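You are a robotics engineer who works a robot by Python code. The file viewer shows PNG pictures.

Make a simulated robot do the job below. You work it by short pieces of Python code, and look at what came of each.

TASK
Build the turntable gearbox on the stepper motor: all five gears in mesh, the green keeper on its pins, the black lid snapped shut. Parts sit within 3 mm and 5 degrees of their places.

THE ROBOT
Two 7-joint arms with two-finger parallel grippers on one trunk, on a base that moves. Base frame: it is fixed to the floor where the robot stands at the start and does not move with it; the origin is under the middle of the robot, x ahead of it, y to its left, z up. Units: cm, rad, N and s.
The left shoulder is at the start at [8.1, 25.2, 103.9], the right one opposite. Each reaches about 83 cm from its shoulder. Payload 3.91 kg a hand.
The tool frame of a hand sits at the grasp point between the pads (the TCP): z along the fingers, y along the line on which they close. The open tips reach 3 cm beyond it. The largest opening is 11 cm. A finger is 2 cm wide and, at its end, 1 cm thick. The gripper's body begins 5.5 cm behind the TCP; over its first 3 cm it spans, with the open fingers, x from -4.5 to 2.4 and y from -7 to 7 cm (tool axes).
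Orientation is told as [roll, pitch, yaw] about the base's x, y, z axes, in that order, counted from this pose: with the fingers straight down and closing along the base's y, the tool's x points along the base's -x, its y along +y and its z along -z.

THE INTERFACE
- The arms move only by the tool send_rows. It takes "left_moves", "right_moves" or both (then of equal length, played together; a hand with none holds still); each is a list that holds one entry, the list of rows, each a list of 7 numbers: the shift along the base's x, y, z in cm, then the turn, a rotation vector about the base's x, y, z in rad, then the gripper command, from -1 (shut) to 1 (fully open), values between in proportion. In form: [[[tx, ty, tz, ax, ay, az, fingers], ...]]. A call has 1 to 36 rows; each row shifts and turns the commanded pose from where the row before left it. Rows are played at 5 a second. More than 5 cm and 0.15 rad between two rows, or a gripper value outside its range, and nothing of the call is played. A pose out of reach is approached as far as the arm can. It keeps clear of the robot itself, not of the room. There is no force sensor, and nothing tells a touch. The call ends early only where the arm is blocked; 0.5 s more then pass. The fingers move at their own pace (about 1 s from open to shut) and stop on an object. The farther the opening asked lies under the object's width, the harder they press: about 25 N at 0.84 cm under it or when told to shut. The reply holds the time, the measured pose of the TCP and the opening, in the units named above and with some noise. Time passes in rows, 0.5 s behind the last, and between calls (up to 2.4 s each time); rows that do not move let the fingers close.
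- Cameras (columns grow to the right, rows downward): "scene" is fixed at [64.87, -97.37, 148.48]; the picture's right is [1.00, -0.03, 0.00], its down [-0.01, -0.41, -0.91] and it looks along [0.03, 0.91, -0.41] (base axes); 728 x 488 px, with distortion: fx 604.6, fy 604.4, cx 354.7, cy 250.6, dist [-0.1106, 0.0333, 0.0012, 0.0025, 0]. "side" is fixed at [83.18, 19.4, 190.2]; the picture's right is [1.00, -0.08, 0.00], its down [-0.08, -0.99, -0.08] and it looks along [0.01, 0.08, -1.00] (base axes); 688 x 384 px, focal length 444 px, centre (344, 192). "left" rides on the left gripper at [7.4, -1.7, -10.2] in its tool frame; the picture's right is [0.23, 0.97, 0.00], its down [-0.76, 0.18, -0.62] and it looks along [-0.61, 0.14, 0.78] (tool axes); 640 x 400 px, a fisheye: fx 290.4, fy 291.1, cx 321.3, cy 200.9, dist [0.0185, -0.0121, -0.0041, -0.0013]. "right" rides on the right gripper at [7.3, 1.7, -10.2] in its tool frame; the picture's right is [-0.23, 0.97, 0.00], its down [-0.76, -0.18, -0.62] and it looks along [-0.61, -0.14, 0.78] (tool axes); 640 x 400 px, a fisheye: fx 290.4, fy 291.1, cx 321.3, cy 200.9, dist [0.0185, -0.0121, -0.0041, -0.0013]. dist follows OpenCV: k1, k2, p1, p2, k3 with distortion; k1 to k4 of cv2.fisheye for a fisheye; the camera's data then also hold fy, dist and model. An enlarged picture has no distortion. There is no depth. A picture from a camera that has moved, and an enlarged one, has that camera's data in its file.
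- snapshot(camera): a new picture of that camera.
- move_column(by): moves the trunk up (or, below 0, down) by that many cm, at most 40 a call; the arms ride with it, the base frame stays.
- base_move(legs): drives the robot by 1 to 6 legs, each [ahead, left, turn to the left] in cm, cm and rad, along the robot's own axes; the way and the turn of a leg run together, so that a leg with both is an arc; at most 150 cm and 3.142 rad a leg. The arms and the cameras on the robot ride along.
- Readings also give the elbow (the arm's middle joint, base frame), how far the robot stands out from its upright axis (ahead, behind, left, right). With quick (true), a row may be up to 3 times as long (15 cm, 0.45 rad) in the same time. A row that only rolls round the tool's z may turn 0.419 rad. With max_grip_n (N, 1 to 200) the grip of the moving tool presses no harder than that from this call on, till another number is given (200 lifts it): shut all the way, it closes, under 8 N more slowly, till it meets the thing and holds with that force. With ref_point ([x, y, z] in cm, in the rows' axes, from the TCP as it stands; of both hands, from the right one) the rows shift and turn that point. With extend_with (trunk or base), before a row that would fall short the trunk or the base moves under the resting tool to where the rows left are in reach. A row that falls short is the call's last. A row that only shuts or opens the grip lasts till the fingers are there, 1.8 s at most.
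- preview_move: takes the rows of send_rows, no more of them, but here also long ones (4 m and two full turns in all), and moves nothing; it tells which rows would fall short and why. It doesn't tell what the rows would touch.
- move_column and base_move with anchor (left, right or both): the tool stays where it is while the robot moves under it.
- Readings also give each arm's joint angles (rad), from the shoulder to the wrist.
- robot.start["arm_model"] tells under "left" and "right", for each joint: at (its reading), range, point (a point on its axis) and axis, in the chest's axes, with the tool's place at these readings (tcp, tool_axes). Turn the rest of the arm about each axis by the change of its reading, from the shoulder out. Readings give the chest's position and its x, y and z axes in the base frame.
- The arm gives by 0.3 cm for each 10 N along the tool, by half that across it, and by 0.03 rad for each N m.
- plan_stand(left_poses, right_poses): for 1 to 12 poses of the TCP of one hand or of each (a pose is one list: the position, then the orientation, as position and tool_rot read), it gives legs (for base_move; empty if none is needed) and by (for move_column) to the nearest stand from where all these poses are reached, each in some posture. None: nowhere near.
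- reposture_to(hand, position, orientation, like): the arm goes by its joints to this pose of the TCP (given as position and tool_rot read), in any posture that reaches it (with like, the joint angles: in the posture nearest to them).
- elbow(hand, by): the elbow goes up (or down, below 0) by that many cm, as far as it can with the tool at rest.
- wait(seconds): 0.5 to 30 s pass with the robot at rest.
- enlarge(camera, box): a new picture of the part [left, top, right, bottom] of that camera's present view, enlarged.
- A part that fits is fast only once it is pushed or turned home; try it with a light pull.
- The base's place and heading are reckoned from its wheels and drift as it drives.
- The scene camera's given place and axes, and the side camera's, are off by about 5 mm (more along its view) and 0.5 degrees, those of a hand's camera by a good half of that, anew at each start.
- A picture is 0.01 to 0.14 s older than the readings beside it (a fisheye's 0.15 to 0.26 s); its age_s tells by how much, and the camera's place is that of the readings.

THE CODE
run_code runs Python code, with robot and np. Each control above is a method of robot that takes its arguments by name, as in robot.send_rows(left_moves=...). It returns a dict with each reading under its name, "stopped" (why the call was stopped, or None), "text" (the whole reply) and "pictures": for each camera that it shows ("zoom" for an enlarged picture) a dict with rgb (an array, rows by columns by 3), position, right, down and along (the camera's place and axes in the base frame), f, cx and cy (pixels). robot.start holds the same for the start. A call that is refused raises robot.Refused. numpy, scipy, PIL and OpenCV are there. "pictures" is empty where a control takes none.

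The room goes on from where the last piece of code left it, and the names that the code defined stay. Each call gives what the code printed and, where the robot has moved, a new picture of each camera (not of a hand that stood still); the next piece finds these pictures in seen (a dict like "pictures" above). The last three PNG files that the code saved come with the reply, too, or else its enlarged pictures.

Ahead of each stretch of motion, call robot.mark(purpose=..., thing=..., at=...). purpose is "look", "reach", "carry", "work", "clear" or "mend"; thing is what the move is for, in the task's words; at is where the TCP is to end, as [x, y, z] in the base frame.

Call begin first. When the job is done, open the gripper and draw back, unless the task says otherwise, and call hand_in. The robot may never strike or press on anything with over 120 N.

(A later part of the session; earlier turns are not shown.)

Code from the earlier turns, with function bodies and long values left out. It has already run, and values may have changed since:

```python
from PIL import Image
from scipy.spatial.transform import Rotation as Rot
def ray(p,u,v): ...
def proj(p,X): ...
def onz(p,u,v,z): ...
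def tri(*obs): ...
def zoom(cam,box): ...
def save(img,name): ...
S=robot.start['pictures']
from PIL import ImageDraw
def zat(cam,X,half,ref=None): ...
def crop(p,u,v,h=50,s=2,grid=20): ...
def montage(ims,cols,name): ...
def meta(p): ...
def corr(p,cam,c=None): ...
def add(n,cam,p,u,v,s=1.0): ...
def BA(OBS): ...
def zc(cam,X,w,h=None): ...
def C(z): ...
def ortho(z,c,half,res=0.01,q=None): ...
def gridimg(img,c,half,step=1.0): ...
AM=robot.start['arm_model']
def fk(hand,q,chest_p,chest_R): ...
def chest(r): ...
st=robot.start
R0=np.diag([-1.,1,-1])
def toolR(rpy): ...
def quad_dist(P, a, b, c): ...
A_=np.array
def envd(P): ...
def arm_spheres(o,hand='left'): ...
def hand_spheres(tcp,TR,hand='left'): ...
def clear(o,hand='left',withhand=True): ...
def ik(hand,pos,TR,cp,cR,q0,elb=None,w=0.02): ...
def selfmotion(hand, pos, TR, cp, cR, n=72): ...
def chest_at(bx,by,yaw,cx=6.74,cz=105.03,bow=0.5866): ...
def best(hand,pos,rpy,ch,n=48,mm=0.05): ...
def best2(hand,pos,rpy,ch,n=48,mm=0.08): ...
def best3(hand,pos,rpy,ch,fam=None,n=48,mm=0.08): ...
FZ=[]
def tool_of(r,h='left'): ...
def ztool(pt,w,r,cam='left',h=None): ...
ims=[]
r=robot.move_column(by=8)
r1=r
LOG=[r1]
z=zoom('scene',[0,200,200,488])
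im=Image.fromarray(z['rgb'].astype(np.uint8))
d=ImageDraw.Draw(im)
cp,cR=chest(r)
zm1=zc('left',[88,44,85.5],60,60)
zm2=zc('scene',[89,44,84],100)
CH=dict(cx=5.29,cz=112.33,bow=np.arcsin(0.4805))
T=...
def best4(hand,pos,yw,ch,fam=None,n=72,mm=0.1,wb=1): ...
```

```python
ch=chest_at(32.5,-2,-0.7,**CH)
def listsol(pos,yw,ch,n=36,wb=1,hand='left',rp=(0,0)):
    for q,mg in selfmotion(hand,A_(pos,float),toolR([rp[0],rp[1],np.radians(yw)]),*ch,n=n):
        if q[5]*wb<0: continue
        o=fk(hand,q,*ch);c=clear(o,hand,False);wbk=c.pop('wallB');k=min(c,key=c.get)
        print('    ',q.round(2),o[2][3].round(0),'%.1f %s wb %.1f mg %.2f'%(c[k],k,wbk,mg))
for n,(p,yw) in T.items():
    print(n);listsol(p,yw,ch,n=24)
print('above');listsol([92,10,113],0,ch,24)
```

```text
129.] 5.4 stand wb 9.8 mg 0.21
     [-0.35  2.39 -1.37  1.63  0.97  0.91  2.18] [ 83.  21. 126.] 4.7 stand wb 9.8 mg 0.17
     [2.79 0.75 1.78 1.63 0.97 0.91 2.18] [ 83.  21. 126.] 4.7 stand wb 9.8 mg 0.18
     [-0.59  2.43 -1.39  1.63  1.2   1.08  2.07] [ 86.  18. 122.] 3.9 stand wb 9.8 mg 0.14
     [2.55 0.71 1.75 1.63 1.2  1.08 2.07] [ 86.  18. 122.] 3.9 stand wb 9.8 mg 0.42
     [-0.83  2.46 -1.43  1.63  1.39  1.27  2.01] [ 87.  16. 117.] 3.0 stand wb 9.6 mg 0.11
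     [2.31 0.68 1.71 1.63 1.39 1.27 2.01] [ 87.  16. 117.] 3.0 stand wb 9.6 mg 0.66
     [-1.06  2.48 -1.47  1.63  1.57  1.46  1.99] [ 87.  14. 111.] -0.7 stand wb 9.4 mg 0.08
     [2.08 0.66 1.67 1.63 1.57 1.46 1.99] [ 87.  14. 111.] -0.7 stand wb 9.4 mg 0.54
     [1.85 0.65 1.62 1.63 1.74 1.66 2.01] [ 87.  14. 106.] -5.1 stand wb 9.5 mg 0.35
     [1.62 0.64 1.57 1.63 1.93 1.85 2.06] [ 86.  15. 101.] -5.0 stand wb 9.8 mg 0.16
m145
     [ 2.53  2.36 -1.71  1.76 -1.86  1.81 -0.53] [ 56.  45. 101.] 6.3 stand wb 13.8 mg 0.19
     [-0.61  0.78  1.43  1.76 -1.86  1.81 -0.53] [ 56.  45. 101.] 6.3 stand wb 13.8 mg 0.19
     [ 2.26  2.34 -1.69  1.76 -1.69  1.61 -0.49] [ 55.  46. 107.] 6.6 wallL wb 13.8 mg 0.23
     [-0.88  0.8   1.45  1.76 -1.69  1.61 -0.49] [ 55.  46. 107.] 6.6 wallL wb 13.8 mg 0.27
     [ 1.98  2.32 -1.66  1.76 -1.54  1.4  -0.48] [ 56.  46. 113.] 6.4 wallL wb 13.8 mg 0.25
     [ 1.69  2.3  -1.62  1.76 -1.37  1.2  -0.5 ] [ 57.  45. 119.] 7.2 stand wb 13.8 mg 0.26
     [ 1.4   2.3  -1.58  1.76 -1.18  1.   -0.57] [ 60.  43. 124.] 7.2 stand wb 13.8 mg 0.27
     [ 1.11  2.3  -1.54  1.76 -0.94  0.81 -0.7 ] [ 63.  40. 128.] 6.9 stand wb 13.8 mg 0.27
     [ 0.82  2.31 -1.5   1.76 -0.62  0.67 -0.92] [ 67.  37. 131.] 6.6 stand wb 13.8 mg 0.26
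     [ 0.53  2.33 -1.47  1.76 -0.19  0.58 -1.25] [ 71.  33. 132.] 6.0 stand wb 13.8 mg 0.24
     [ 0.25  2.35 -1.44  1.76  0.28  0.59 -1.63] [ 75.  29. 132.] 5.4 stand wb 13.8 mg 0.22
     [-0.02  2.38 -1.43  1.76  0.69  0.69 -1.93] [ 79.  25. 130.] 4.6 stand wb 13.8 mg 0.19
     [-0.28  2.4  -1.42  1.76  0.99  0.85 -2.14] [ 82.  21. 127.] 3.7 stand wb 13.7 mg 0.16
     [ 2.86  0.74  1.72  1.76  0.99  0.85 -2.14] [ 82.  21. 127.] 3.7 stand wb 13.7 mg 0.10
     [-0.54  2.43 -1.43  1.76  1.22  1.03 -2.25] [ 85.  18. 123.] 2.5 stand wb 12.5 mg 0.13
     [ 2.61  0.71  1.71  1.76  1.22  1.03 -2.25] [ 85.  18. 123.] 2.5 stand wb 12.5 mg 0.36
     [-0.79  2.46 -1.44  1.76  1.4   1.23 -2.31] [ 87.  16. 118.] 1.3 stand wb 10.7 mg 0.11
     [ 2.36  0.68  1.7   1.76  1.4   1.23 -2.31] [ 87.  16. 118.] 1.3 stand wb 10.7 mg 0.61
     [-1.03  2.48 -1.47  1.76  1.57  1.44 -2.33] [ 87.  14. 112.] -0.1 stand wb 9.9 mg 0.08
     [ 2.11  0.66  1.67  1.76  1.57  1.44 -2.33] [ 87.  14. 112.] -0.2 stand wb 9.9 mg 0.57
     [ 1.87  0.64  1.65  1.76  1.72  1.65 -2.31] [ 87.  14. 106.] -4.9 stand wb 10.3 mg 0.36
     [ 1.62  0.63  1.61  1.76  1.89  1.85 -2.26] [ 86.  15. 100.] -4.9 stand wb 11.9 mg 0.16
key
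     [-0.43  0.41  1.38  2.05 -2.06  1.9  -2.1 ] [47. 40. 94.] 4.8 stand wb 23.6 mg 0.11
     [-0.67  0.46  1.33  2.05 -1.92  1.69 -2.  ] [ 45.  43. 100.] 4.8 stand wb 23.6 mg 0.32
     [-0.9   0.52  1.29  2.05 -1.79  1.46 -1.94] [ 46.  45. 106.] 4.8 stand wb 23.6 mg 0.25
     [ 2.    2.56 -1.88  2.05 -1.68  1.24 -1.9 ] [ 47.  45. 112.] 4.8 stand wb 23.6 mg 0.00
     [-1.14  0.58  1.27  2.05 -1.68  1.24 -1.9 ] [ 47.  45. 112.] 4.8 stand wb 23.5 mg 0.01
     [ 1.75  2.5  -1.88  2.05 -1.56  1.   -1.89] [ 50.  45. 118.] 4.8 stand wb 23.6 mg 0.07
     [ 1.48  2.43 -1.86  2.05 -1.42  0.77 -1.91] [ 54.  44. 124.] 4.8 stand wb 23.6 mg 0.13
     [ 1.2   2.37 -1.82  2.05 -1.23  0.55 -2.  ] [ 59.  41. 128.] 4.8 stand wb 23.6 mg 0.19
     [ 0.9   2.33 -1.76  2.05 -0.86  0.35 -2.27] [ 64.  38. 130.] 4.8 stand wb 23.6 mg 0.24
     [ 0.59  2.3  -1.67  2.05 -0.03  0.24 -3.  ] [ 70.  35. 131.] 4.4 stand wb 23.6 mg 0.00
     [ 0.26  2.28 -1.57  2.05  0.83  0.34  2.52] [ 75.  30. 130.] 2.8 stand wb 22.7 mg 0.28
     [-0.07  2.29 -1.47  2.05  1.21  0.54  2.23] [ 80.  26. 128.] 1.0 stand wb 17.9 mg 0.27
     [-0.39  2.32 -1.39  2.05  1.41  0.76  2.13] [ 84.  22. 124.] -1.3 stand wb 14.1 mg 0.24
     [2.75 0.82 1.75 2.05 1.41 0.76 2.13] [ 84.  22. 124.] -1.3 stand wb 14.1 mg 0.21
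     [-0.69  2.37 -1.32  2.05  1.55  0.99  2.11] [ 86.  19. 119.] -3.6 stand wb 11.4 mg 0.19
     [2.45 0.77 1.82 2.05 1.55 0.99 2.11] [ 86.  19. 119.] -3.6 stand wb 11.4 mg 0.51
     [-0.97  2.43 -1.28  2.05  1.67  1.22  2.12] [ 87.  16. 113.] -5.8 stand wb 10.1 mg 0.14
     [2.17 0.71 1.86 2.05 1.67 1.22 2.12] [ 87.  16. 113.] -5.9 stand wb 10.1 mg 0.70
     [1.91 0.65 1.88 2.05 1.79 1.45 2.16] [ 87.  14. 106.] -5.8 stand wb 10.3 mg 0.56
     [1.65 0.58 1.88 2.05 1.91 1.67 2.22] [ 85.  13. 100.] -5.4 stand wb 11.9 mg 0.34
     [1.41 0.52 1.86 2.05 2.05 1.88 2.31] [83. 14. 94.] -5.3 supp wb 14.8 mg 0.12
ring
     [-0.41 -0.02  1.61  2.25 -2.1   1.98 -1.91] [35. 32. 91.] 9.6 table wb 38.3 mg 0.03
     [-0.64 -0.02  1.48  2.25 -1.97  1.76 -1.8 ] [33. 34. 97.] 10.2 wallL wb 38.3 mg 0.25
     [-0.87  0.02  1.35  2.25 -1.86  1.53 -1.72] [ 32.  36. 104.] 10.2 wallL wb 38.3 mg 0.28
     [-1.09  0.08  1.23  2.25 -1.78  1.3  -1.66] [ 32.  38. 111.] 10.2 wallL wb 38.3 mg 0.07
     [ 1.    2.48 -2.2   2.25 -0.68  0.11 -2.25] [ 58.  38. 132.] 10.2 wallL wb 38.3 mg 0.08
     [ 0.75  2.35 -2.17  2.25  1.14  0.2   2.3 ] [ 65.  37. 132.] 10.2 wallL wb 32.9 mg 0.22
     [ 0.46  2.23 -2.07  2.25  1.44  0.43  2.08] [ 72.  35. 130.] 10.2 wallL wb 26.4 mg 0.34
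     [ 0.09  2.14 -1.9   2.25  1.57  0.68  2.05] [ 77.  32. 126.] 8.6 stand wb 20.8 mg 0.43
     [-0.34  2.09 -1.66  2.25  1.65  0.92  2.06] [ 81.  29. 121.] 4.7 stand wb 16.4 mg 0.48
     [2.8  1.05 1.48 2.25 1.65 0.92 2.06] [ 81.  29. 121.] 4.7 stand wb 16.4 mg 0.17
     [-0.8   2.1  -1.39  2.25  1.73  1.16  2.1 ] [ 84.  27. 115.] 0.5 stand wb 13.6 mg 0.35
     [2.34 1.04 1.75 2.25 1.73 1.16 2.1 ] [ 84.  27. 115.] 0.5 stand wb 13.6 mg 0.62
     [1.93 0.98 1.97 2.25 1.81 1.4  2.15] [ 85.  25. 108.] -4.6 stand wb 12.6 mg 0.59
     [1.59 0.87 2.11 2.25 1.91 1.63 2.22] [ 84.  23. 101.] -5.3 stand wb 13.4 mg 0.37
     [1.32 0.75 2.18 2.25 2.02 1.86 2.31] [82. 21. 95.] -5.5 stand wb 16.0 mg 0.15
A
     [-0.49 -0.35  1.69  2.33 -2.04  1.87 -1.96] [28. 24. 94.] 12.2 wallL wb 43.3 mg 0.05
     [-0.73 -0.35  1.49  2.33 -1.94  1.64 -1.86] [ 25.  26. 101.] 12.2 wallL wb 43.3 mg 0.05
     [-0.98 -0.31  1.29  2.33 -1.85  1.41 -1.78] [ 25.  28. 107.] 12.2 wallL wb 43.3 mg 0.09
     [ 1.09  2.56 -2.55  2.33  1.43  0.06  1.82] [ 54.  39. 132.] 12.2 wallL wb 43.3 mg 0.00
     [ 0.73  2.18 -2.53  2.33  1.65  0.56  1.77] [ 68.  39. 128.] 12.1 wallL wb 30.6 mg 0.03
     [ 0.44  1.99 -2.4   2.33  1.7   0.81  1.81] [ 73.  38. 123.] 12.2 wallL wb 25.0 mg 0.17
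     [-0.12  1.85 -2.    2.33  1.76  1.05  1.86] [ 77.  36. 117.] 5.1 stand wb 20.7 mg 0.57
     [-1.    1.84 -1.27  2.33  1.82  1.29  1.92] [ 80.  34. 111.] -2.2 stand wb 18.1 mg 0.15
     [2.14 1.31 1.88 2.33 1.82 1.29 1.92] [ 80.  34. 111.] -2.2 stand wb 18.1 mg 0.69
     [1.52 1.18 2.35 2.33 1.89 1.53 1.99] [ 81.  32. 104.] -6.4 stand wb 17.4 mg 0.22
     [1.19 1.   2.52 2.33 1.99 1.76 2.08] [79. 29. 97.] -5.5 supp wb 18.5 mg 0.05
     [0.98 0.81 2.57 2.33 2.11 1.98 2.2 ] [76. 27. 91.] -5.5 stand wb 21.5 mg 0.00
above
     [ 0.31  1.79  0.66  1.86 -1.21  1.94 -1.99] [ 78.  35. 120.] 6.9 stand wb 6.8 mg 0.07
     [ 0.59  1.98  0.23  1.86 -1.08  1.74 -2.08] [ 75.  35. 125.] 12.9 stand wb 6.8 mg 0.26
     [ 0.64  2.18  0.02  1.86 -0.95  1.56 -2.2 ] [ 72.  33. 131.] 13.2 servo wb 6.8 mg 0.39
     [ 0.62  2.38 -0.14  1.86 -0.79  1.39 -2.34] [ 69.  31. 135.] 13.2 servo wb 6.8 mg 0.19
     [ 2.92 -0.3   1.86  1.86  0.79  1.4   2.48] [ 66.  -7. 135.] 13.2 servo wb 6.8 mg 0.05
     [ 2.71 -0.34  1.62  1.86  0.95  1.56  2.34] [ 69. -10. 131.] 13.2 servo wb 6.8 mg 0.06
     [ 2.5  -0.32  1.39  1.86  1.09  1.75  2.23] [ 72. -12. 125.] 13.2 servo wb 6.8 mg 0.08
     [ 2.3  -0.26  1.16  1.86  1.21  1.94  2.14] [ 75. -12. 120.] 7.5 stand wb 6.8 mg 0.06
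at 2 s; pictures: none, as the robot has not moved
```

```python
q0=A_(r['left_joint angles'])
chI=chest_at(0,0,0,**CH)
def seglen(P,a,b):
    d=b-a;t=np.clip((P-a)@d/(d@d+1e-9),0,1);return np.linalg.norm(P-a-t[:,None]*d,axis=1)
for pos,yw in (([90,8,116],0),([90,20,116],10),([85,30,116],20),([80,40,116],40)):
  print(pos)
  for q,mg in selfmotion('left',A_(pos,float),toolR([0,0,np.radians(yw)]),*ch,n=36):
    if q[5]<0 or q[1]<1.57 or mg<0.05: continue
    os_=[fk('left',q0+(q-q0)*t,*chI) for t in np.linspace(0,1,21)]
    Pp=A_([o[0] for o in os_]);E=A_([o[2][3] for o in os_])
    print('  ',q.round(2),'elb',fk('left',q,*ch)[2][3].round(0),'dev %.0f'%seglen(Pp,Pp[0],Pp[-1]).max(),'minz %.0f'%Pp[:,2].min(),'maxy %.0f'%Pp[:,1].max(),'end',Pp[-1].round(0),'elb ymax %.0f zmin %.0f'%(E[:,1].max(),E[:,2].min()))
```

```text
[90, 8, 116]
   [ 0.37  1.91  0.62  1.86 -1.09  1.9  -1.94] elb [ 77.  34. 124.] dev 9 minz 109 maxy 49 end [ 38.  45. 116.] elb ymax 58 zmin 108
   [ 0.53  2.03  0.36  1.86 -1.01  1.78 -2.02] elb [ 75.  34. 127.] dev 9 minz 109 maxy 50 end [ 38.  45. 116.] elb ymax 58 zmin 110
   [ 0.6   2.16  0.19  1.86 -0.92  1.66 -2.1 ] elb [ 73.  33. 130.] dev 9 minz 108 maxy 50 end [ 38.  45. 116.] elb ymax 58 zmin 110
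   [ 0.63  2.29  0.05  1.86 -0.83  1.55 -2.19] elb [ 70.  32. 134.] dev 10 minz 108 maxy 51 end [ 38.  45. 116.] elb ymax 58 zmin 111
   [ 0.63  2.43 -0.06  1.86 -0.72  1.45 -2.3 ] elb [ 68.  30. 137.] dev 10 minz 107 maxy 52 end [ 38.  45. 116.] elb ymax 59 zmin 111
[90, 20, 116]
   [ 1.19  1.96 -0.22  1.84 -1.12  1.94 -2.09] elb [ 70.  40. 123.] dev 10 minz 110 maxy 54 end [ 30.  54. 116.] elb ymax 58 zmin 112
   [ 1.11  2.09 -0.27  1.84 -1.04  1.82 -2.16] elb [ 68.  39. 126.] dev 11 minz 109 maxy 54 end [ 30.  54. 116.] elb ymax 59 zmin 112
   [ 1.04  2.22 -0.32  1.84 -0.95  1.69 -2.24] elb [ 66.  38. 129.] dev 12 minz 108 maxy 55 end [ 30.  54. 116.] elb ymax 59 zmin 112
   [ 0.97  2.35 -0.38  1.84 -0.86  1.58 -2.33] elb [ 64.  36. 133.] dev 12 minz 106 maxy 55 end [ 30.  54. 116.] elb ymax 59 zmin 112
   [ 0.9   2.47 -0.45  1.84 -0.76  1.48 -2.43] elb [ 63.  34. 136.] dev 13 minz 105 maxy 56 end [ 30.  54. 116.] elb ymax 59 zmin 112
[85, 30, 116]
   [ 1.49  2.29 -0.64  1.88 -1.05  1.87 -2.24] elb [ 59.  43. 125.] dev 12 minz 109 maxy 58 end [ 20.  58. 116.] elb ymax 59 zmin 113
   [ 1.37  2.4  -0.66  1.88 -0.97  1.74 -2.32] elb [ 57.  41. 128.] dev 14 minz 107 maxy 59 end [ 20.  58. 116.] elb ymax 59 zmin 113
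   [ 1.26  2.5  -0.7   1.88 -0.89  1.62 -2.41] elb [ 56.  39. 131.] dev 15 minz 106 maxy 59 end [ 20.  58. 116.] elb ymax 59 zmin 112
[80, 40, 116]
   [ 1.65  2.48 -0.84  1.81 -1.12  1.92 -2.21] elb [ 52.  44. 123.] dev 15 minz 108 maxy 63 end [  9.  63. 116.] elb ymax 59 zmin 113
at 2 s; pictures: none, as the robot has not moved
```

```python
def leg_to(r,x,y,th):
    x0,y0,t0=r['robot x, y, heading'];d=Rot.from_euler('z',-t0).apply([x-x0,y-y0,0])[:2];a=th-t0
    if abs(a)<1e-4: return [float(d[0]),float(d[1]),float(a)]
    h=a/2;c=h/np.tan(h);v=A_([[c,h],[-h,c]])@d
    return [float(v[0]),float(v[1]),float(a)]
def status(r,h='left'):
    o=fk(h,r[h+'_joint angles'],*chest(r));c=clear(o,h)
    print('t',r['time_s'],'stop',r['stopped'],'| tcp',r[h+'_position'],'rot',r[h+'_tool_rot'],'gap',r[h+'_finger_gap'],'| q',r[h+'_joint angles'],'elb',r[h+'_elbow'])
    print('   fk-d',(o[0]-A_(r[h+'_position'])).round(2),'chest',r['chest position'],'base',r['robot x, y, heading'],'clr',{k:round(v,1) for k,v in c.items() if v<9})
lg=leg_to(r,8,-2,-0.7);print(lg)
r=robot.base_move(legs=[lg]);LOG.append(r);print(r['text']);status(r)
```

```text
[8.531001077279926, 1.211265430700248, -0.705]
time_s: 4.2
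left_position: [62.12, -14.6, 122.18]
left_tool_rot: [0.001, 0.001, -0.707]
left_finger_gap: 10.98
left_joint angles: [2.677, 0.703, -1.55, 1.471, -1.121, 2.011, -2.264]
left_elbow: [59.7, 12.93, 126.99]
right_position: [41.38, -30.08, 120.46]
right_tool_rot: [-0.002, 0.0, -0.709]
right_finger_gap: 11.02
right_joint angles: [2.473, 0.131, -1.208, 1.421, 1.943, -2.014, 1.449]
right_elbow: [19.07, -46.46, 125.4]
trunk travel left (down, up): [-37.8, 13.6]
robot x, y, heading: [8.28, -2.02, -0.71]
stands out: [54.1, 29.8, 51.3, 33.9]
chest position: [12.39, -5.27, 112.36]
chest axes: [[0.6661, -0.5705, -0.4804], [0.6504, 0.7596, -0.0001], [0.3649, -0.3124, 0.8771]]
t 4.2 stop None | tcp [62.12, -14.6, 122.18] rot [0.001, 0.001, -0.707] gap 10.98 | q [2.677, 0.703, -1.55, 1.471, -1.121, 2.011, -2.264] elb [59.7, 12.93, 126.99]
   fk-d [-0.1   0.07  0.08] chest [12.39, -5.27, 112.36] base [8.28, -2.02, -0.71] clr {}
at 4 s; pictures: scene, right, left, side
```

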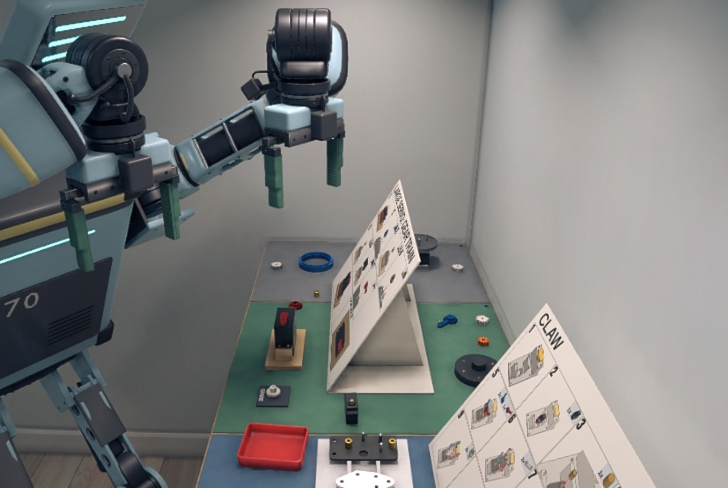

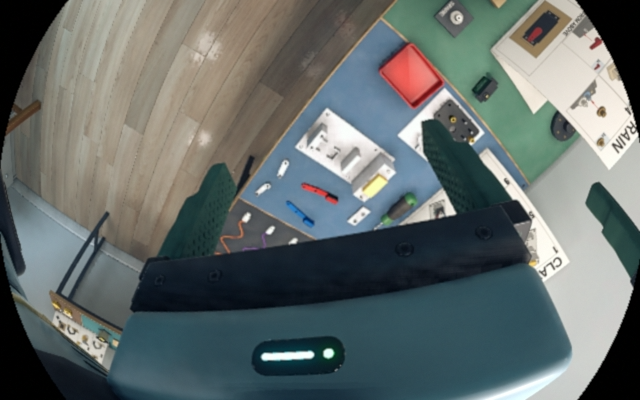

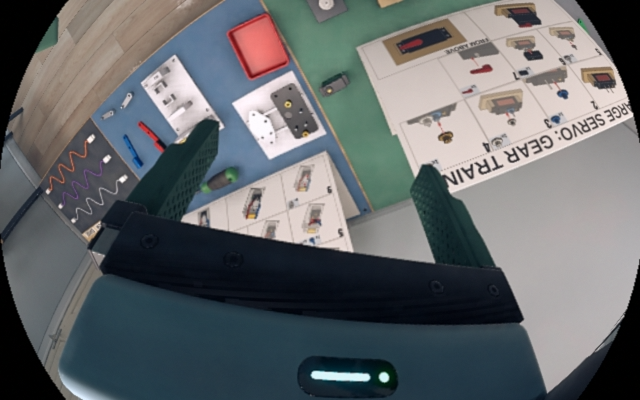

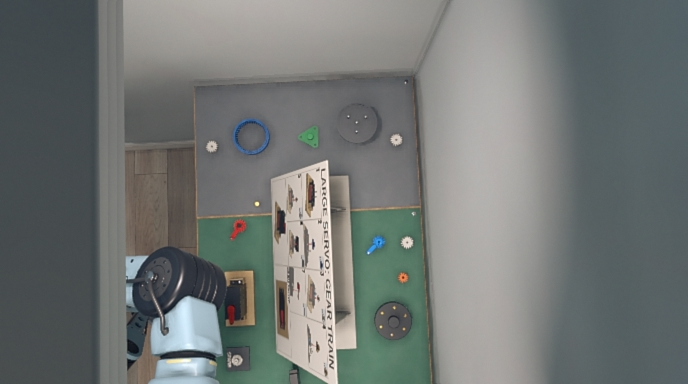

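```python
p,R=tool_of(r)
z=zc('scene',p+R@[0,0,-8],260,260)
im=Image.fromarray(z['rgb'].astype(np.uint8));d=ImageDraw.Draw(im)
def mk(d,q,X,col=(255,255,0),t=None):
    u,v=proj(q,X)[0];d.ellipse([u-2,v-2,u+2,v+2],fill=col)
    if t: d.text((u+3,v),t,fill=col)
for x in(-1,1):
    for y in(-6.5,-5.5,5.5,6.5): mk(d,C(z),p+R@[x,y,3])
for x in(-4.5,2.4):
    for y in(-7,7):
        for zz in(-5.5,-8.5): mk(d,C(z),p+R@[x,y,zz],(255,0,0))
mk(d,C(z),p+R@[7.4,-1.7,-10.2],(0,255,255))
im.save('m1.png')
z=zc('scene',p+R@[0,0,0],120);save(z['rgb'],'m2.png');zfs=z
z=zoom('scene',[0,150,250,488]);z['cam']='scene'
im=Image.fromarray(z['rgb'].astype(np.uint8));d=ImageDraw.Draw(im);cp,cR=chest(r)
for w in(-14,-10,0,10,14):
    for zz in(0,-15,-25,-35):
        mk(d,C(z),cp+cR@[10.5,w,zz],t='%d,%d'%(w,zz))
im.save('m3.png')
```

```text
at 4 s; pictures: m1.png, m2.png, m3.png
```

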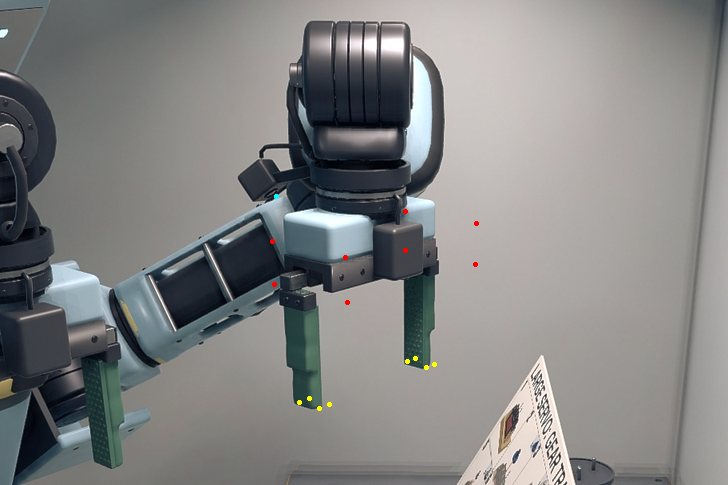

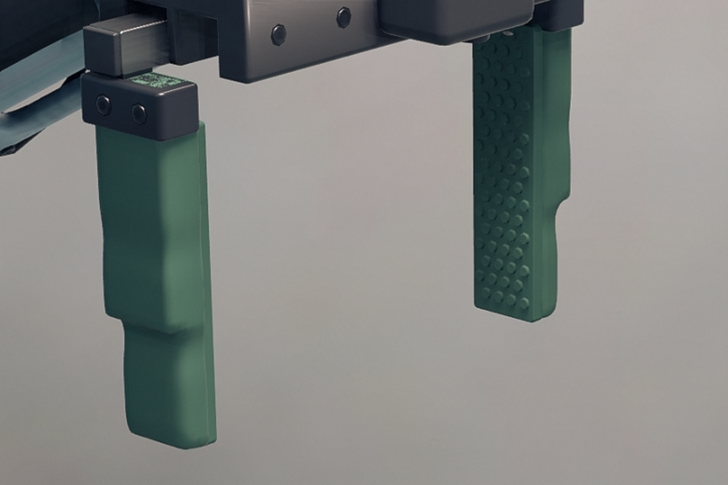

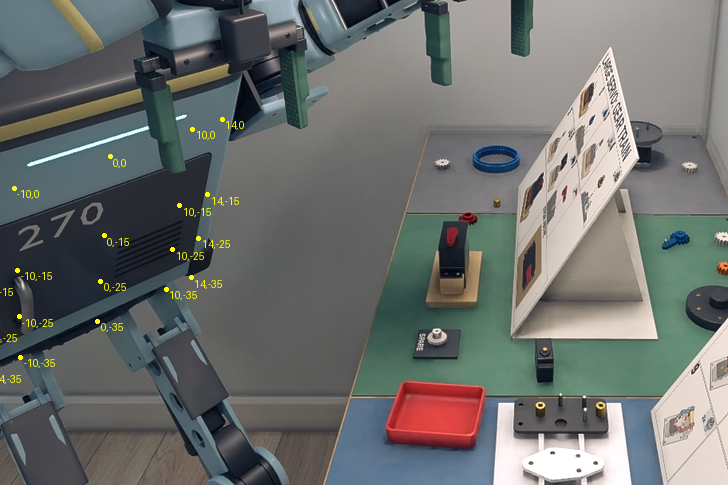

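```python
def hand_spheres(tcp,TR,hand='left'):
    s=-1 if hand=='left' else 1
    L=[[0,0,-14,4],[8.3,1.9*s,-11.4,2.3],[4.5,s,-13,2],[-3.0,0,-7.3,2],[-3.0,0,-9,2]]
    for y in(-5,-2.5,0,2.5,5):
        for z in(-7.5,-10): L.append([0,y,z,2.7])
    L=np.array(L,float);return L[:,:3]@TR.T+tcp,L[:,3]
def jpath(r,q,n=21):
    q0=A_(r['left_joint angles']);cs=chest(r);out=[]
    for t in np.linspace(0,1,n):
        o=fk('left',q0+(q-q0)*t,*cs);c=clear(o);tip=o[0]+o[1]@[0,0,3];c['tip']=min(v[0] for v in envd(tip[None]).values())-2;k=min(c,key=c.get);out.append((c[k],k,o[0].round(0)))
    return min(out,key=lambda a:a[0])
pos=[67.8,8,120]
cands=[(q,mg) for q,mg in selfmotion('left',A_(pos,float),toolR([0,0,0]),*chest(r),n=36) if q[5]>0 and q[1]>1.57 and mg>0.05]
for q,mg in cands: print(q.round(2),round(mg,2),fk('left',q,*chest(r))[2][3].round(0),jpath(r,q))
```

```text
[ 0.44  2.07  0.49  1.69 -1.    1.87 -2.08] 0.14 [ 51.  32. 128.] (6.546579209003689, 'stand', array([ 71.,   4., 109.]))
[ 0.53  2.19  0.29  1.69 -0.91  1.76 -2.16] 0.25 [ 49.  31. 131.] (6.157502479629692, 'stand', array([ 71.,   5., 109.]))
[ 0.57  2.31  0.14  1.69 -0.81  1.66 -2.25] 0.26 [ 47.  30. 134.] (5.645714493508678, 'stand', array([ 71.,   6., 109.]))
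[ 0.58  2.44  0.01  1.69 -0.7   1.56 -2.35] 0.13 [ 45.  29. 137.] (5.111548901029446, 'stand', array([ 71.,   4., 108.]))
at 4 s; pictures: none, as the robot has not moved
```

```python
q=cands[1][0]
try:
    r=robot.reposture_to(hand='left',position=pos,orientation=[0,0,0],like=[float(a) for a in q]);LOG.append(r);print(r['text']);status(r)
except robot.Refused as e: print('refused',e)
```

```text
refused it found no way there; nothing moved
at 4 s; pictures: scene, side
```

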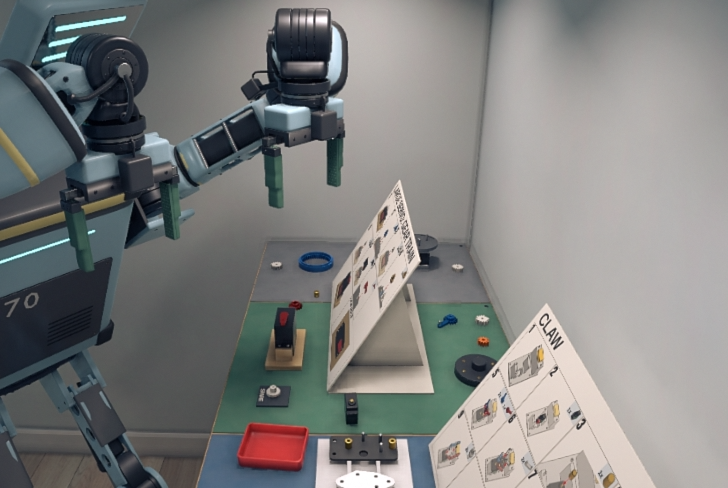

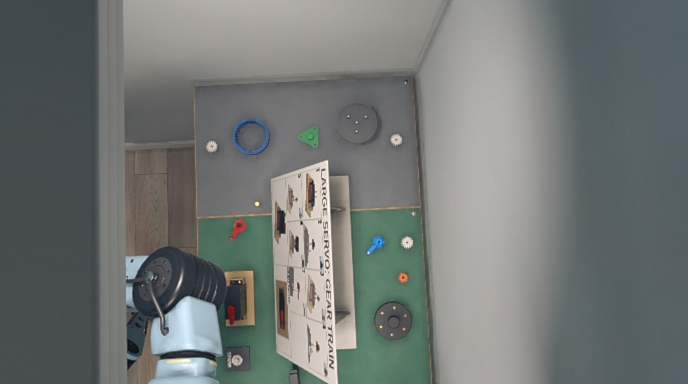

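```python
def jinfo(r,q):
    q0=A_(r['left_joint angles']);cs=chest(r)
    Pp=A_([fk('left',q0+(q-q0)*t,*cs)[0] for t in np.linspace(0,1,21)])
    return min(Pp[0,2],Pp[-1,2])-Pp[:,2].min(),seglen(Pp,Pp[0],Pp[-1]).max()
for pos in ([67.8,8,114],[67.8,16,116],[66,24,116],[62,24,120],[60,30,116]):
  print(pos)
  for q,mg in selfmotion('left',A_(pos,float),toolR([0,0,0]),*chest(r),n=48):
    if q[5]>0 and q[1]>1.6 and mg>0.03: print('  ',q.round(2),round(mg,2),fk('left',q,*chest(r))[2][3].round(0),'dip %.1f dev %.1f'%jinfo(r,q),'clr %.1f'%jpath(r,q)[0])
```

```text
[67.8, 8, 114]
   [ 0.18  1.83  0.8   1.84 -1.18  1.94 -1.95] 0.07 [ 55.  33. 121.] dip 7.0 dev 8.8 clr 5.9
   [ 0.39  1.91  0.52  1.84 -1.12  1.84 -2.  ] 0.17 [ 53.  34. 124.] dip 6.7 dev 8.6 clr 6.2
   [ 0.5   2.    0.33  1.84 -1.06  1.74 -2.05] 0.26 [ 52.  33. 126.] dip 6.7 dev 8.6 clr 6.1
   [ 0.55  2.1   0.2   1.84 -0.99  1.65 -2.1 ] 0.36 [ 50.  33. 129.] dip 6.9 dev 8.7 clr 5.8
   [ 0.58  2.2   0.09  1.84 -0.92  1.56 -2.17] 0.36 [ 49.  32. 131.] dip 7.1 dev 8.8 clr 5.4
   [ 0.59  2.3   0.    1.84 -0.84  1.48 -2.23] 0.26 [ 47.  31. 134.] dip 7.5 dev 8.9 clr 5.0
   [ 0.58  2.4  -0.08  1.84 -0.76  1.4  -2.31] 0.16 [ 46.  29. 136.] dip 7.9 dev 9.1 clr 4.6
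   [ 0.57  2.5  -0.15  1.84 -0.67  1.33 -2.39] 0.07 [ 44.  27. 138.] dip 8.3 dev 9.5 clr 4.1
[67.8, 16, 116]
   [ 0.9   1.96  0.01  1.8  -1.1   1.89 -2.21] 0.12 [ 48.  38. 124.] dip 7.3 dev 10.0 clr 7.0
   [ 0.9   2.06 -0.07  1.8  -1.04  1.79 -2.26] 0.21 [ 47.  37. 127.] dip 7.8 dev 10.5 clr 6.6
   [ 0.88  2.16 -0.14  1.8  -0.97  1.7  -2.32] 0.3 [ 45.  36. 129.] dip 8.5 dev 11.0 clr 5.9
   [ 0.85  2.25 -0.2   1.8  -0.9   1.62 -2.38] 0.31 [ 44.  35. 132.] dip 9.2 dev 11.5 clr 5.3
   [ 0.81  2.35 -0.26  1.8  -0.83  1.54 -2.45] 0.22 [ 43.  34. 134.] dip 9.8 dev 12.0 clr 4.7
   [ 0.77  2.44 -0.32  1.8  -0.74  1.46 -2.53] 0.12 [ 41.  32. 136.] dip 10.5 dev 12.5 clr 4.1
[66, 24, 116]
   [ 1.3   2.07 -0.41  1.81 -1.11  1.9  -2.41] 0.1 [ 43.  41. 124.] dip 6.7 dev 10.7 clr 7.2
   [ 1.22  2.16 -0.43  1.81 -1.05  1.81 -2.46] 0.2 [ 41.  40. 126.] dip 7.8 dev 11.6 clr 6.6
   [ 1.15  2.25 -0.46  1.81 -0.98  1.72 -2.52] 0.29 [ 40.  39. 129.] dip 8.8 dev 12.4 clr 5.7
   [ 1.08  2.34 -0.49  1.81 -0.91  1.63 -2.58] 0.23 [ 39.  38. 131.] dip 9.8 dev 13.2 clr 4.9
   [ 1.02  2.42 -0.53  1.81 -0.84  1.55 -2.65] 0.14 [ 38.  37. 134.] dip 10.8 dev 14.0 clr 4.2
   [ 0.95  2.51 -0.57  1.81 -0.76  1.48 -2.73] 0.06 [ 37.  35. 136.] dip 11.8 dev 14.7 clr 3.5
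[62, 24, 120]
   [ 1.29  2.21 -0.34  1.84 -0.97  1.92 -2.41] 0.08 [ 39.  41. 127.] dip 9.0 dev 12.1 clr 9.1
   [ 1.23  2.3  -0.39  1.84 -0.92  1.84 -2.48] 0.17 [ 38.  40. 129.] dip 10.0 dev 13.0 clr 8.3
   [ 1.17  2.39 -0.43  1.84 -0.86  1.75 -2.55] 0.17 [ 36.  39. 131.] dip 11.0 dev 13.9 clr 7.2
   [ 1.12  2.48 -0.48  1.84 -0.79  1.67 -2.62] 0.08 [ 35.  37. 134.] dip 12.0 dev 14.7 clr 6.3
[60, 30, 116]
   [ 1.6   2.25 -0.65  1.91 -1.08  1.95 -2.54] 0.06 [ 35.  44. 122.] dip 5.7 dev 11.4 clr 8.9
   [ 1.5   2.33 -0.66  1.91 -1.03  1.85 -2.59] 0.16 [ 34.  43. 125.] dip 6.9 dev 12.4 clr 8.1
   [ 1.41  2.41 -0.68  1.91 -0.98  1.76 -2.65] 0.15 [ 32.  42. 128.] dip 8.2 dev 13.4 clr 7.2
   [ 1.33  2.49 -0.7   1.91 -0.91  1.67 -2.72] 0.08 [ 31.  40. 130.] dip 9.4 dev 14.4 clr 6.1
at 4 s; pictures: none, as the robot has not moved
```

```python
def rpy_of(R): return Rot.from_matrix(R@R0.T).as_euler('xyz')
def repose(r,q):
    o=fk('left',q,*chest(r))
    rr=robot.reposture_to(hand='left',position=[float(a) for a in o[0]],orientation=[float(a) for a in rpy_of(o[1])],like=[float(a) for a in q]);LOG.append(rr);status(rr);return rr
qE=cands[1][0];q0=A_(r['left_joint angles'])
qM=q0+(qE-q0)*0.72
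print(qM,fk('left',qM,*chest(r))[0],jinfo(r,qM),jpath(r,qM))
try:
    r=repose(r,qM)
    print(jinfo(r,qE),jpath(r,qE))
    if r['stopped'] is None and abs(r['left_joint angles'][1]-qM[1])<0.15:
        r=repose(r,qE)
except robot.Refused as e: print('refused',e)
```

```text
[ 1.13   1.772 -0.225  1.631 -0.967  1.83  -2.19 ] [ 70.302  15.216 112.926] (np.float64(3.9518350324592006), np.float64(7.9089779990441675)) (6.187714222271864, 'stand', array([ 71.,   4., 109.]))
t 8.2 stop None | tcp [70.33, 15.24, 112.87] rot [-0.35, 0.203, 0.061] gap 10.98 | q [1.162, 1.758, -0.25, 1.639, -0.981, 1.836, -2.18] elb [50.9, 38.33, 117.57]
   fk-d [-0.02 -0.04 -0.06] chest [12.43, -5.21, 112.51] base [8.28, -2.03, -0.71] clr {}
(np.float64(0.0), np.float64(2.626920565354726)) (np.float64(8.781452328983997), 'tip', array([ 70.,  15., 113.]))
t 10.2 stop None | tcp [67.84, 8.04, 120.16] rot [-0.001, 0.002, 0.005] gap 10.98 | q [0.529, 2.185, 0.298, 1.686, -0.908, 1.77, -2.159] elb [49.33, 31.63, 131.3]
   fk-d [0.02 0.17 0.04] chest [12.45, -5.17, 112.3] base [8.28, -2.02, -0.71] clr {}
at 10 s; pictures: scene, left, side
```

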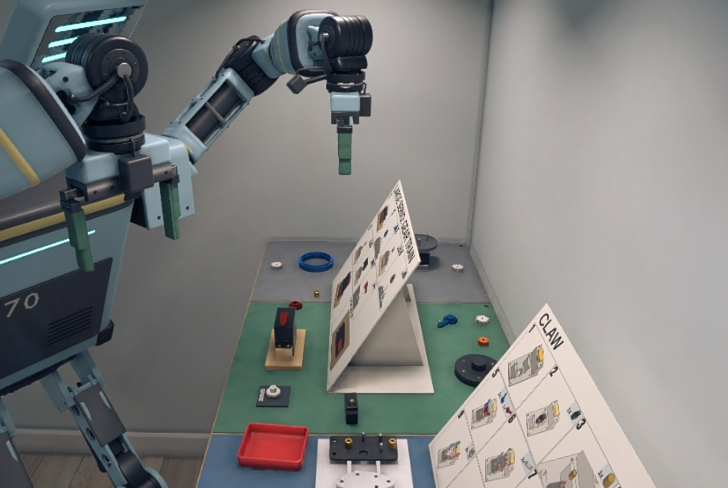

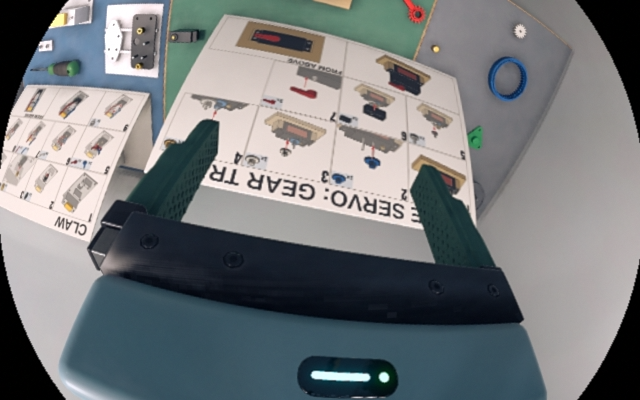

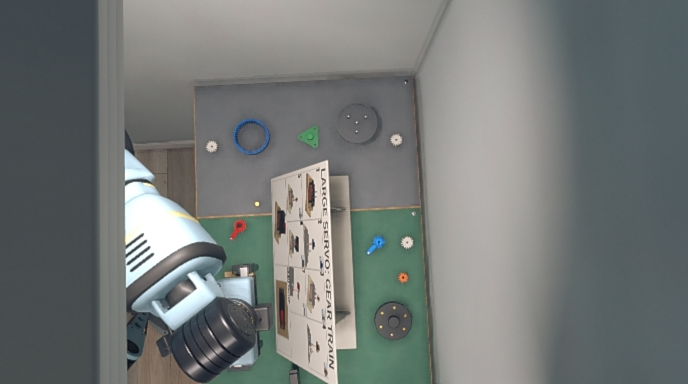

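```python
lg=leg_to(r,32.5,-2,-0.71);print(lg)
r=robot.base_move(legs=[lg]);LOG.append(r);print(r['text']);status(r)
```

```text
[18.354487961069676, 15.802581171661428, 0.0]
time_s: 12.6
left_position: [92.0, 8.49, 120.3]
left_tool_rot: [-0.001, 0.002, 0.007]
left_finger_gap: 10.98
left_joint angles: [0.529, 2.185, 0.298, 1.688, -0.906, 1.768, -2.157]
left_elbow: [73.43, 31.7, 131.17]
right_position: [65.76, -29.85, 120.53]
right_tool_rot: [-0.002, 0.002, -0.709]
right_finger_gap: 11.02
right_joint angles: [2.471, 0.129, -1.204, 1.419, 1.939, -2.018, 1.449]
right_elbow: [43.75, -46.16, 125.23]
trunk travel left (down, up): [-37.8, 13.6]
robot x, y, heading: [32.46, -1.85, -0.707]
stands out: [48.2, 29.8, 59.5, 33.8]
chest position: [36.78, -4.93, 112.4]
chest axes: [[0.6663, -0.5696, -0.4812], [0.6496, 0.7603, -0.0005], [0.3661, -0.3123, 0.8766]]
t 12.6 stop None | tcp [92.0, 8.49, 120.3] rot [-0.001, 0.002, 0.007] gap 10.98 | q [0.529, 2.185, 0.298, 1.688, -0.906, 1.768, -2.157] elb [73.43, 31.7, 131.17]
   fk-d [ 0.12 -0.04 -0.08] chest [36.78, -4.93, 112.4] base [32.46, -1.85, -0.707] clr {'wallB': 6.6}
at 13 s; pictures: scene, right, left, side
```

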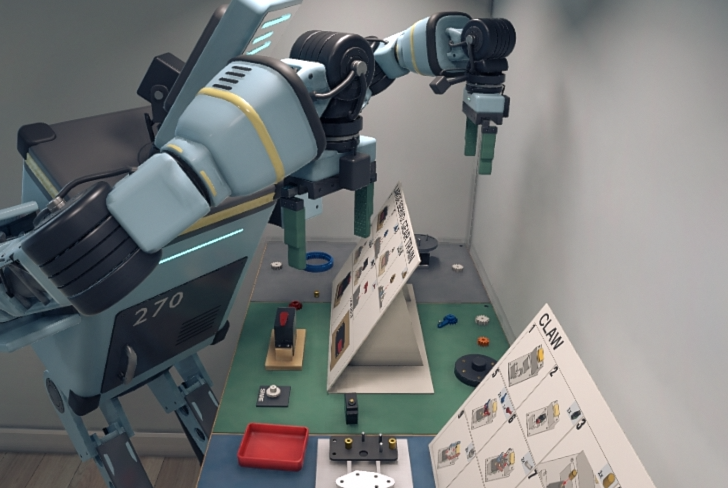

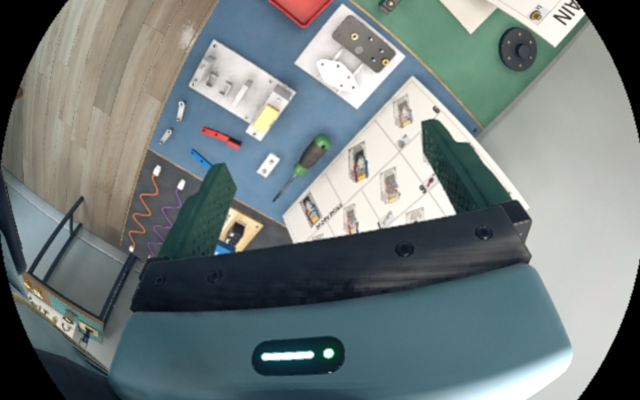

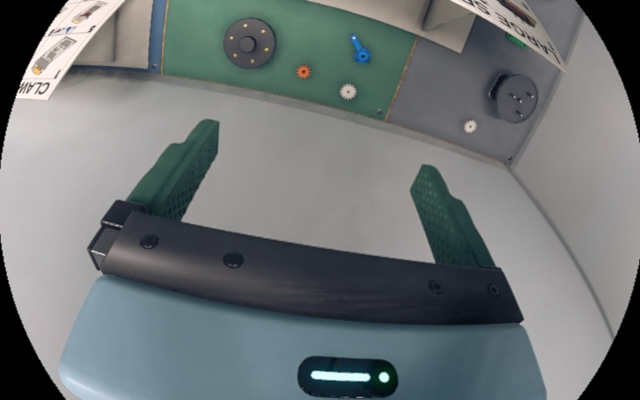

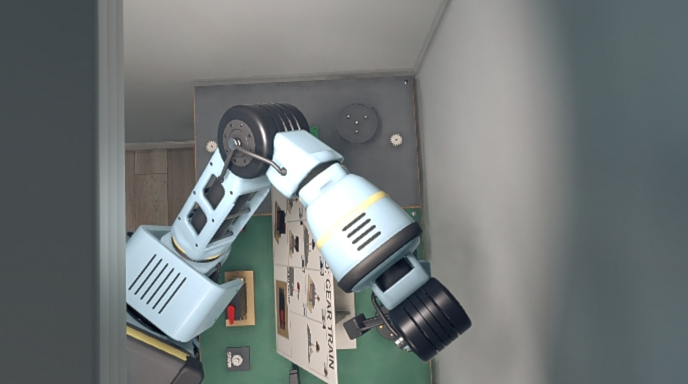

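```python
def camR(p): 
    R=np.stack([p['right'],p['down'],p['along']],1).astype(float);U,_,Vt=np.linalg.svd(R);return U@Vt
def camintool(r,pic,h='left'):
    p,R=tool_of(r,h);return R.T@(A_(pic['position'])-p),Rot.from_matrix(R.T@camR(pic)).as_rotvec()
print(camintool(st,S['left']),camintool(r1,zm1),camintool(r,seen['left']),sep='\n')
print(camintool(st,S['right'],'right'),camintool(r,seen['right'],'right'),sep='\n')
print(meta(seen['left']))
V={}
tg={'sun':[96.5,6,80.45],'C':[98.2,14.4,80.45],'B':[97.7,40.3,80.45],'mot':[88,44,86],'lid':[93.1,-4.2,81],'blue':[91.8,14.7,81]}
ims=[]
for n,X in tg.items():
    z=zc('left',X,60,60);V[n,0]=z
    h=6 if n in('mot','lid') else 3
    ims.append(gridimg(ortho(z,X,h,h/200),X,h))
montage(ims,3,'m1.png')
```

```text
(array([  7.653,  -1.685, -10.038]), array([-0.569, -0.45 ,  1.287]))
(array([  7.554,  -1.815, -10.301]), array([-0.567, -0.449,  1.289]))
(array([  7.433,  -1.788, -10.143]), array([-0.566, -0.453,  1.288]))
(array([  7.39 ,   1.61 , -10.302]), array([-0.478, -0.603,  1.723]))
(array([  7.424,   1.652, -10.288]), array([-0.48 , -0.602,  1.721]))
{'position': array([ 84.6 ,   6.66, 130.46]), 'right': array([-0.232,  0.973, -0.003]), 'down': array([0.761, 0.184, 0.622]), 'along': array([ 0.606,  0.142, -0.783]), 'f': 290.4, 'cx': 321.3, 'cy': 200.9, 'fy': 291.1, 'dist': array([ 0.018, -0.012, -0.004, -0.001]), 'model': 'fisheye', 'age_s': 0.191}
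at 13 s; pictures: m1.png
```

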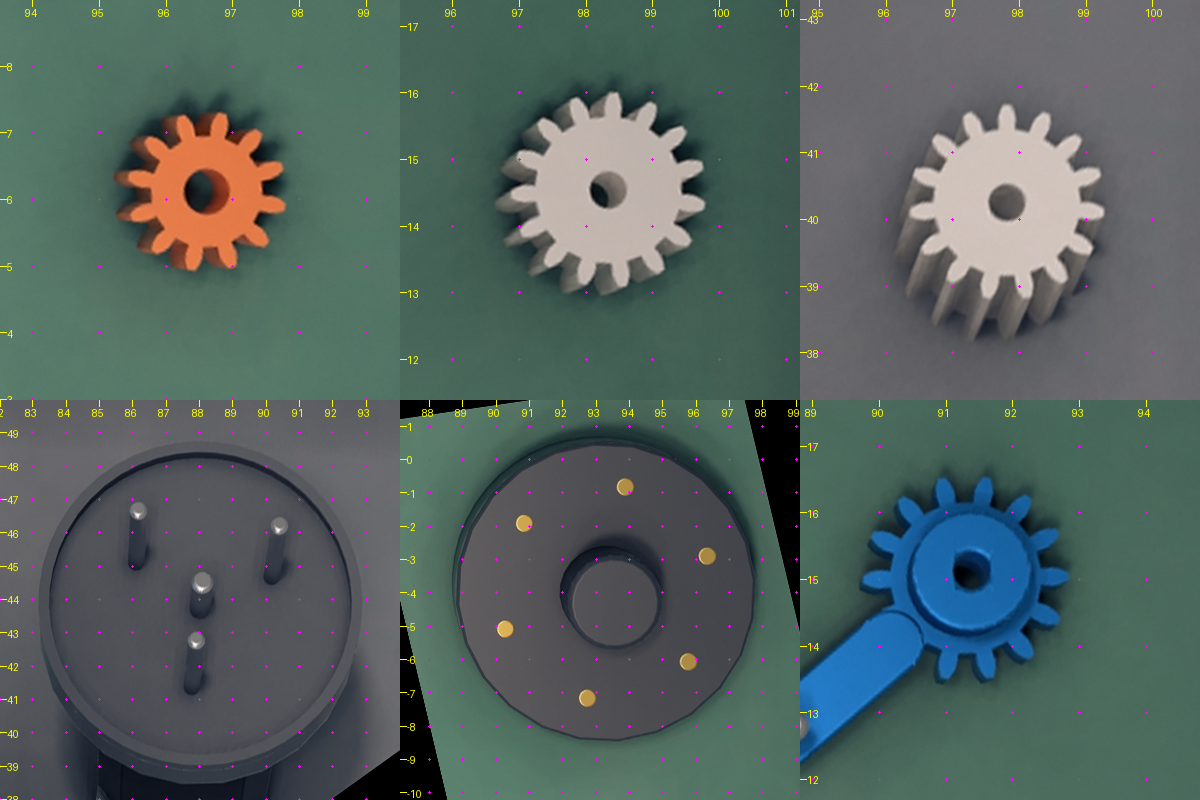

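```python
from scipy.spatial.transform import Slerp
def gcmd(gap): return float(np.clip(gap/5.5-1,-1,1))
CMD={'p':A_(r['left_position'],float),'R':toolR([0,0,0.006]),'g':1.0}
def mkrows(way,v=3.5,w=0.13,ease=True):
    # way: list of (pos, yawdeg or R, gap or None); smooth path through the waypoints
    Ps=[CMD['p']];Rs=[CMD['R']];Gs=[CMD['g']]
    for p,y,g in way:
        Ps.append(A_(p,float));Rs.append(Rs[-1] if y is None else (toolR([0,0,np.radians(y)]) if np.isscalar(y) else y));Gs.append(Gs[-1] if g is None else gcmd(g))
    T=[0]
    for i in range(1,len(Ps)):
        T.append(T[-1]+max(np.linalg.norm(Ps[i]-Ps[i-1])/v,Rot.from_matrix(Rs[i]@Rs[i-1].T).magnitude()/w,1e-3))
    tot=T[-1];n=max(1,int(np.ceil(tot+(1.5 if ease and tot>1 else 0))))
    wts=np.ones(n)
    if ease and n>=4: wts[0]=wts[-1]=0.45;wts[-2]=0.8
    elif ease and n>=2: wts[-1]=0.6
    s=np.r_[0,np.cumsum(wts)]/wts.sum()*tot;s[-1]=tot
    P=np.stack([np.interp(s,T,A_(Ps)[:,k]) for k in range(3)],1);RR=Slerp(T,Rot.from_matrix(Rs))(s);G=np.interp(s,T,Gs)
    rows=[list(map(float,np.r_[P[i+1]-P[i],(RR[i+1]*RR[i].inv()).as_rotvec(),G[i+1]])) for i in range(n)]
    return rows
def simrows(r,rows,verbose=False):
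    q=A_(r['left_joint angles']);cs=chest(r);p=CMD['p'].copy();R=CMD['R'];rg=A_(AM['left']['range']);worst={};mg=9
    for row in rows:
        for k in range(2):
            p=p+A_(row[:3])/2;R=Rot.from_rotvec(A_(row[3:6])/2).as_matrix()@R
            q,o,e=ik('left',p,R,*cs,q)
            for kk,vv in clear(o).items(): worst[kk]=min(worst.get(kk,99),vv)
            mg=min(mg,np.minimum(q-rg[:,0],rg[:,1]-q).min())
        if verbose: print('   ',p.round(1),q.round(2),o[2][3].round(0),{k:round(v,1) for k,v in clear(o).items() if v<6})
    print('sim end q',q.round(2),'elb',o[2][3].round(1),'worst',{k:round(v,1) for k,v in worst.items() if v<8},'jmargin %.2f'%mg,'rows',len(rows))
    return q
def play(rows,**kw):
    global r
    r=robot.send_rows(left_moves=[rows],**kw);LOG.append(r)
    for row in rows:
        CMD['p']=CMD['p']+A_(row[:3]);CMD['R']=Rot.from_rotvec(row[3:6]).as_matrix()@CMD['R'];CMD['g']=row[6]
    status(r);p,R=tool_of(r)
    print('   cmd',CMD['p'].round(2),'meas-cmd',(p-CMD['p']).round(2),Rot.from_matrix(R@CMD['R'].T).as_rotvec().round(4))
    if r['stopped']: print(r['text'])
    return r
rows=mkrows([([96.2,6.1,84],5,5)]);simrows(r,rows,True)
rows=mkrows([([95,6.6,103],4,6.5)]);simrows(r,rows)
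play(rows)
```

```text
[ 92.2   8.4 118.8] [ 0.53  2.16  0.28  1.73 -0.93  1.74 -2.14] [ 74.  32. 131.] {}
    [ 92.6   8.2 115.4] [ 0.52  2.12  0.24  1.79 -0.98  1.68 -2.1 ] [ 75.  33. 129.] {}
    [ 93.    7.9 112. ] [ 0.51  2.08  0.2   1.85 -1.03  1.61 -2.07] [ 75.  33. 128.] {'wallB': 5.8}
    [ 93.4   7.7 108.6] [ 0.48  2.04  0.17  1.89 -1.08  1.55 -2.04] [ 76.  33. 127.] {'wallB': 5.4}
    [ 93.7   7.5 105.2] [ 0.44  2.01  0.14  1.92 -1.14  1.48 -2.02] [ 77.  33. 126.] {'wallB': 5.0}
    [ 94.1   7.3 101.8] [ 0.38  1.98  0.12  1.94 -1.19  1.41 -2.  ] [ 78.  33. 125.] {'wallB': 4.6}
    [94.5  7.  98.4] [ 0.3   1.97  0.11  1.95 -1.24  1.34 -1.98] [ 79.  33. 124.] {'stand': 4.6, 'wallB': 4.2}
    [94.9  6.8 95. ] [ 0.2   1.96  0.12  1.95 -1.29  1.25 -1.96] [ 79.  32. 123.] {'stand': 4.1, 'wallB': 3.8}
    [95.3  6.6 91.6] [ 0.08  1.96  0.14  1.93 -1.33  1.17 -1.94] [ 80.  31. 122.] {'stand': 5.1, 'wallB': 3.4}
    [95.7  6.4 88.2] [-0.05  1.98  0.17  1.91 -1.36  1.07 -1.93] [ 82.  30. 121.] {'stand': 5.0, 'wallB': 3.0}
    [96.   6.2 85.5] [-0.17  2.    0.2   1.88 -1.37  0.99 -1.92] [ 83.  29. 121.] {'stand': 4.4, 'wallB': 2.7}
    [96.2  6.1 84. ] [-0.23  2.01  0.21  1.86 -1.38  0.95 -1.91] [ 83.  28. 120.] {'stand': 4.3, 'wallB': 2.5}
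sim end q [-0.23  2.01  0.21  1.86 -1.38  0.95 -1.91] elb [ 83.   28.  120.4] worst {'stand': 4.1, 'supp': 7.4, 'wallB': 2.5} jmargin 0.25 rows 12
sim end q [ 0.33  2.03  0.16  1.89 -1.15  1.41 -2.  ] elb [ 77.9  32.  125.8] worst {'wallB': 3.7} jmargin 0.25 rows 7
t 14.6 stop None | tcp [95.2, 6.57, 102.98] rot [-0.001, 0.001, 0.07] gap 6.49 | q [0.314, 2.021, 0.176, 1.881, -1.155, 1.414, -2.004] elb [78.25, 32.0, 125.35]
   fk-d [-0.01  0.03 -0.13] chest [36.72, -4.95, 112.32] base [32.49, -1.85, -0.707] clr {'stand': 8.0, 'wallB': 3.5}
   cmd [ 95.    6.6 103. ] meas-cmd [ 0.2  -0.03 -0.02] [-0.001  0.001  0.   ]
at 15 s; pictures: scene, left, side
```

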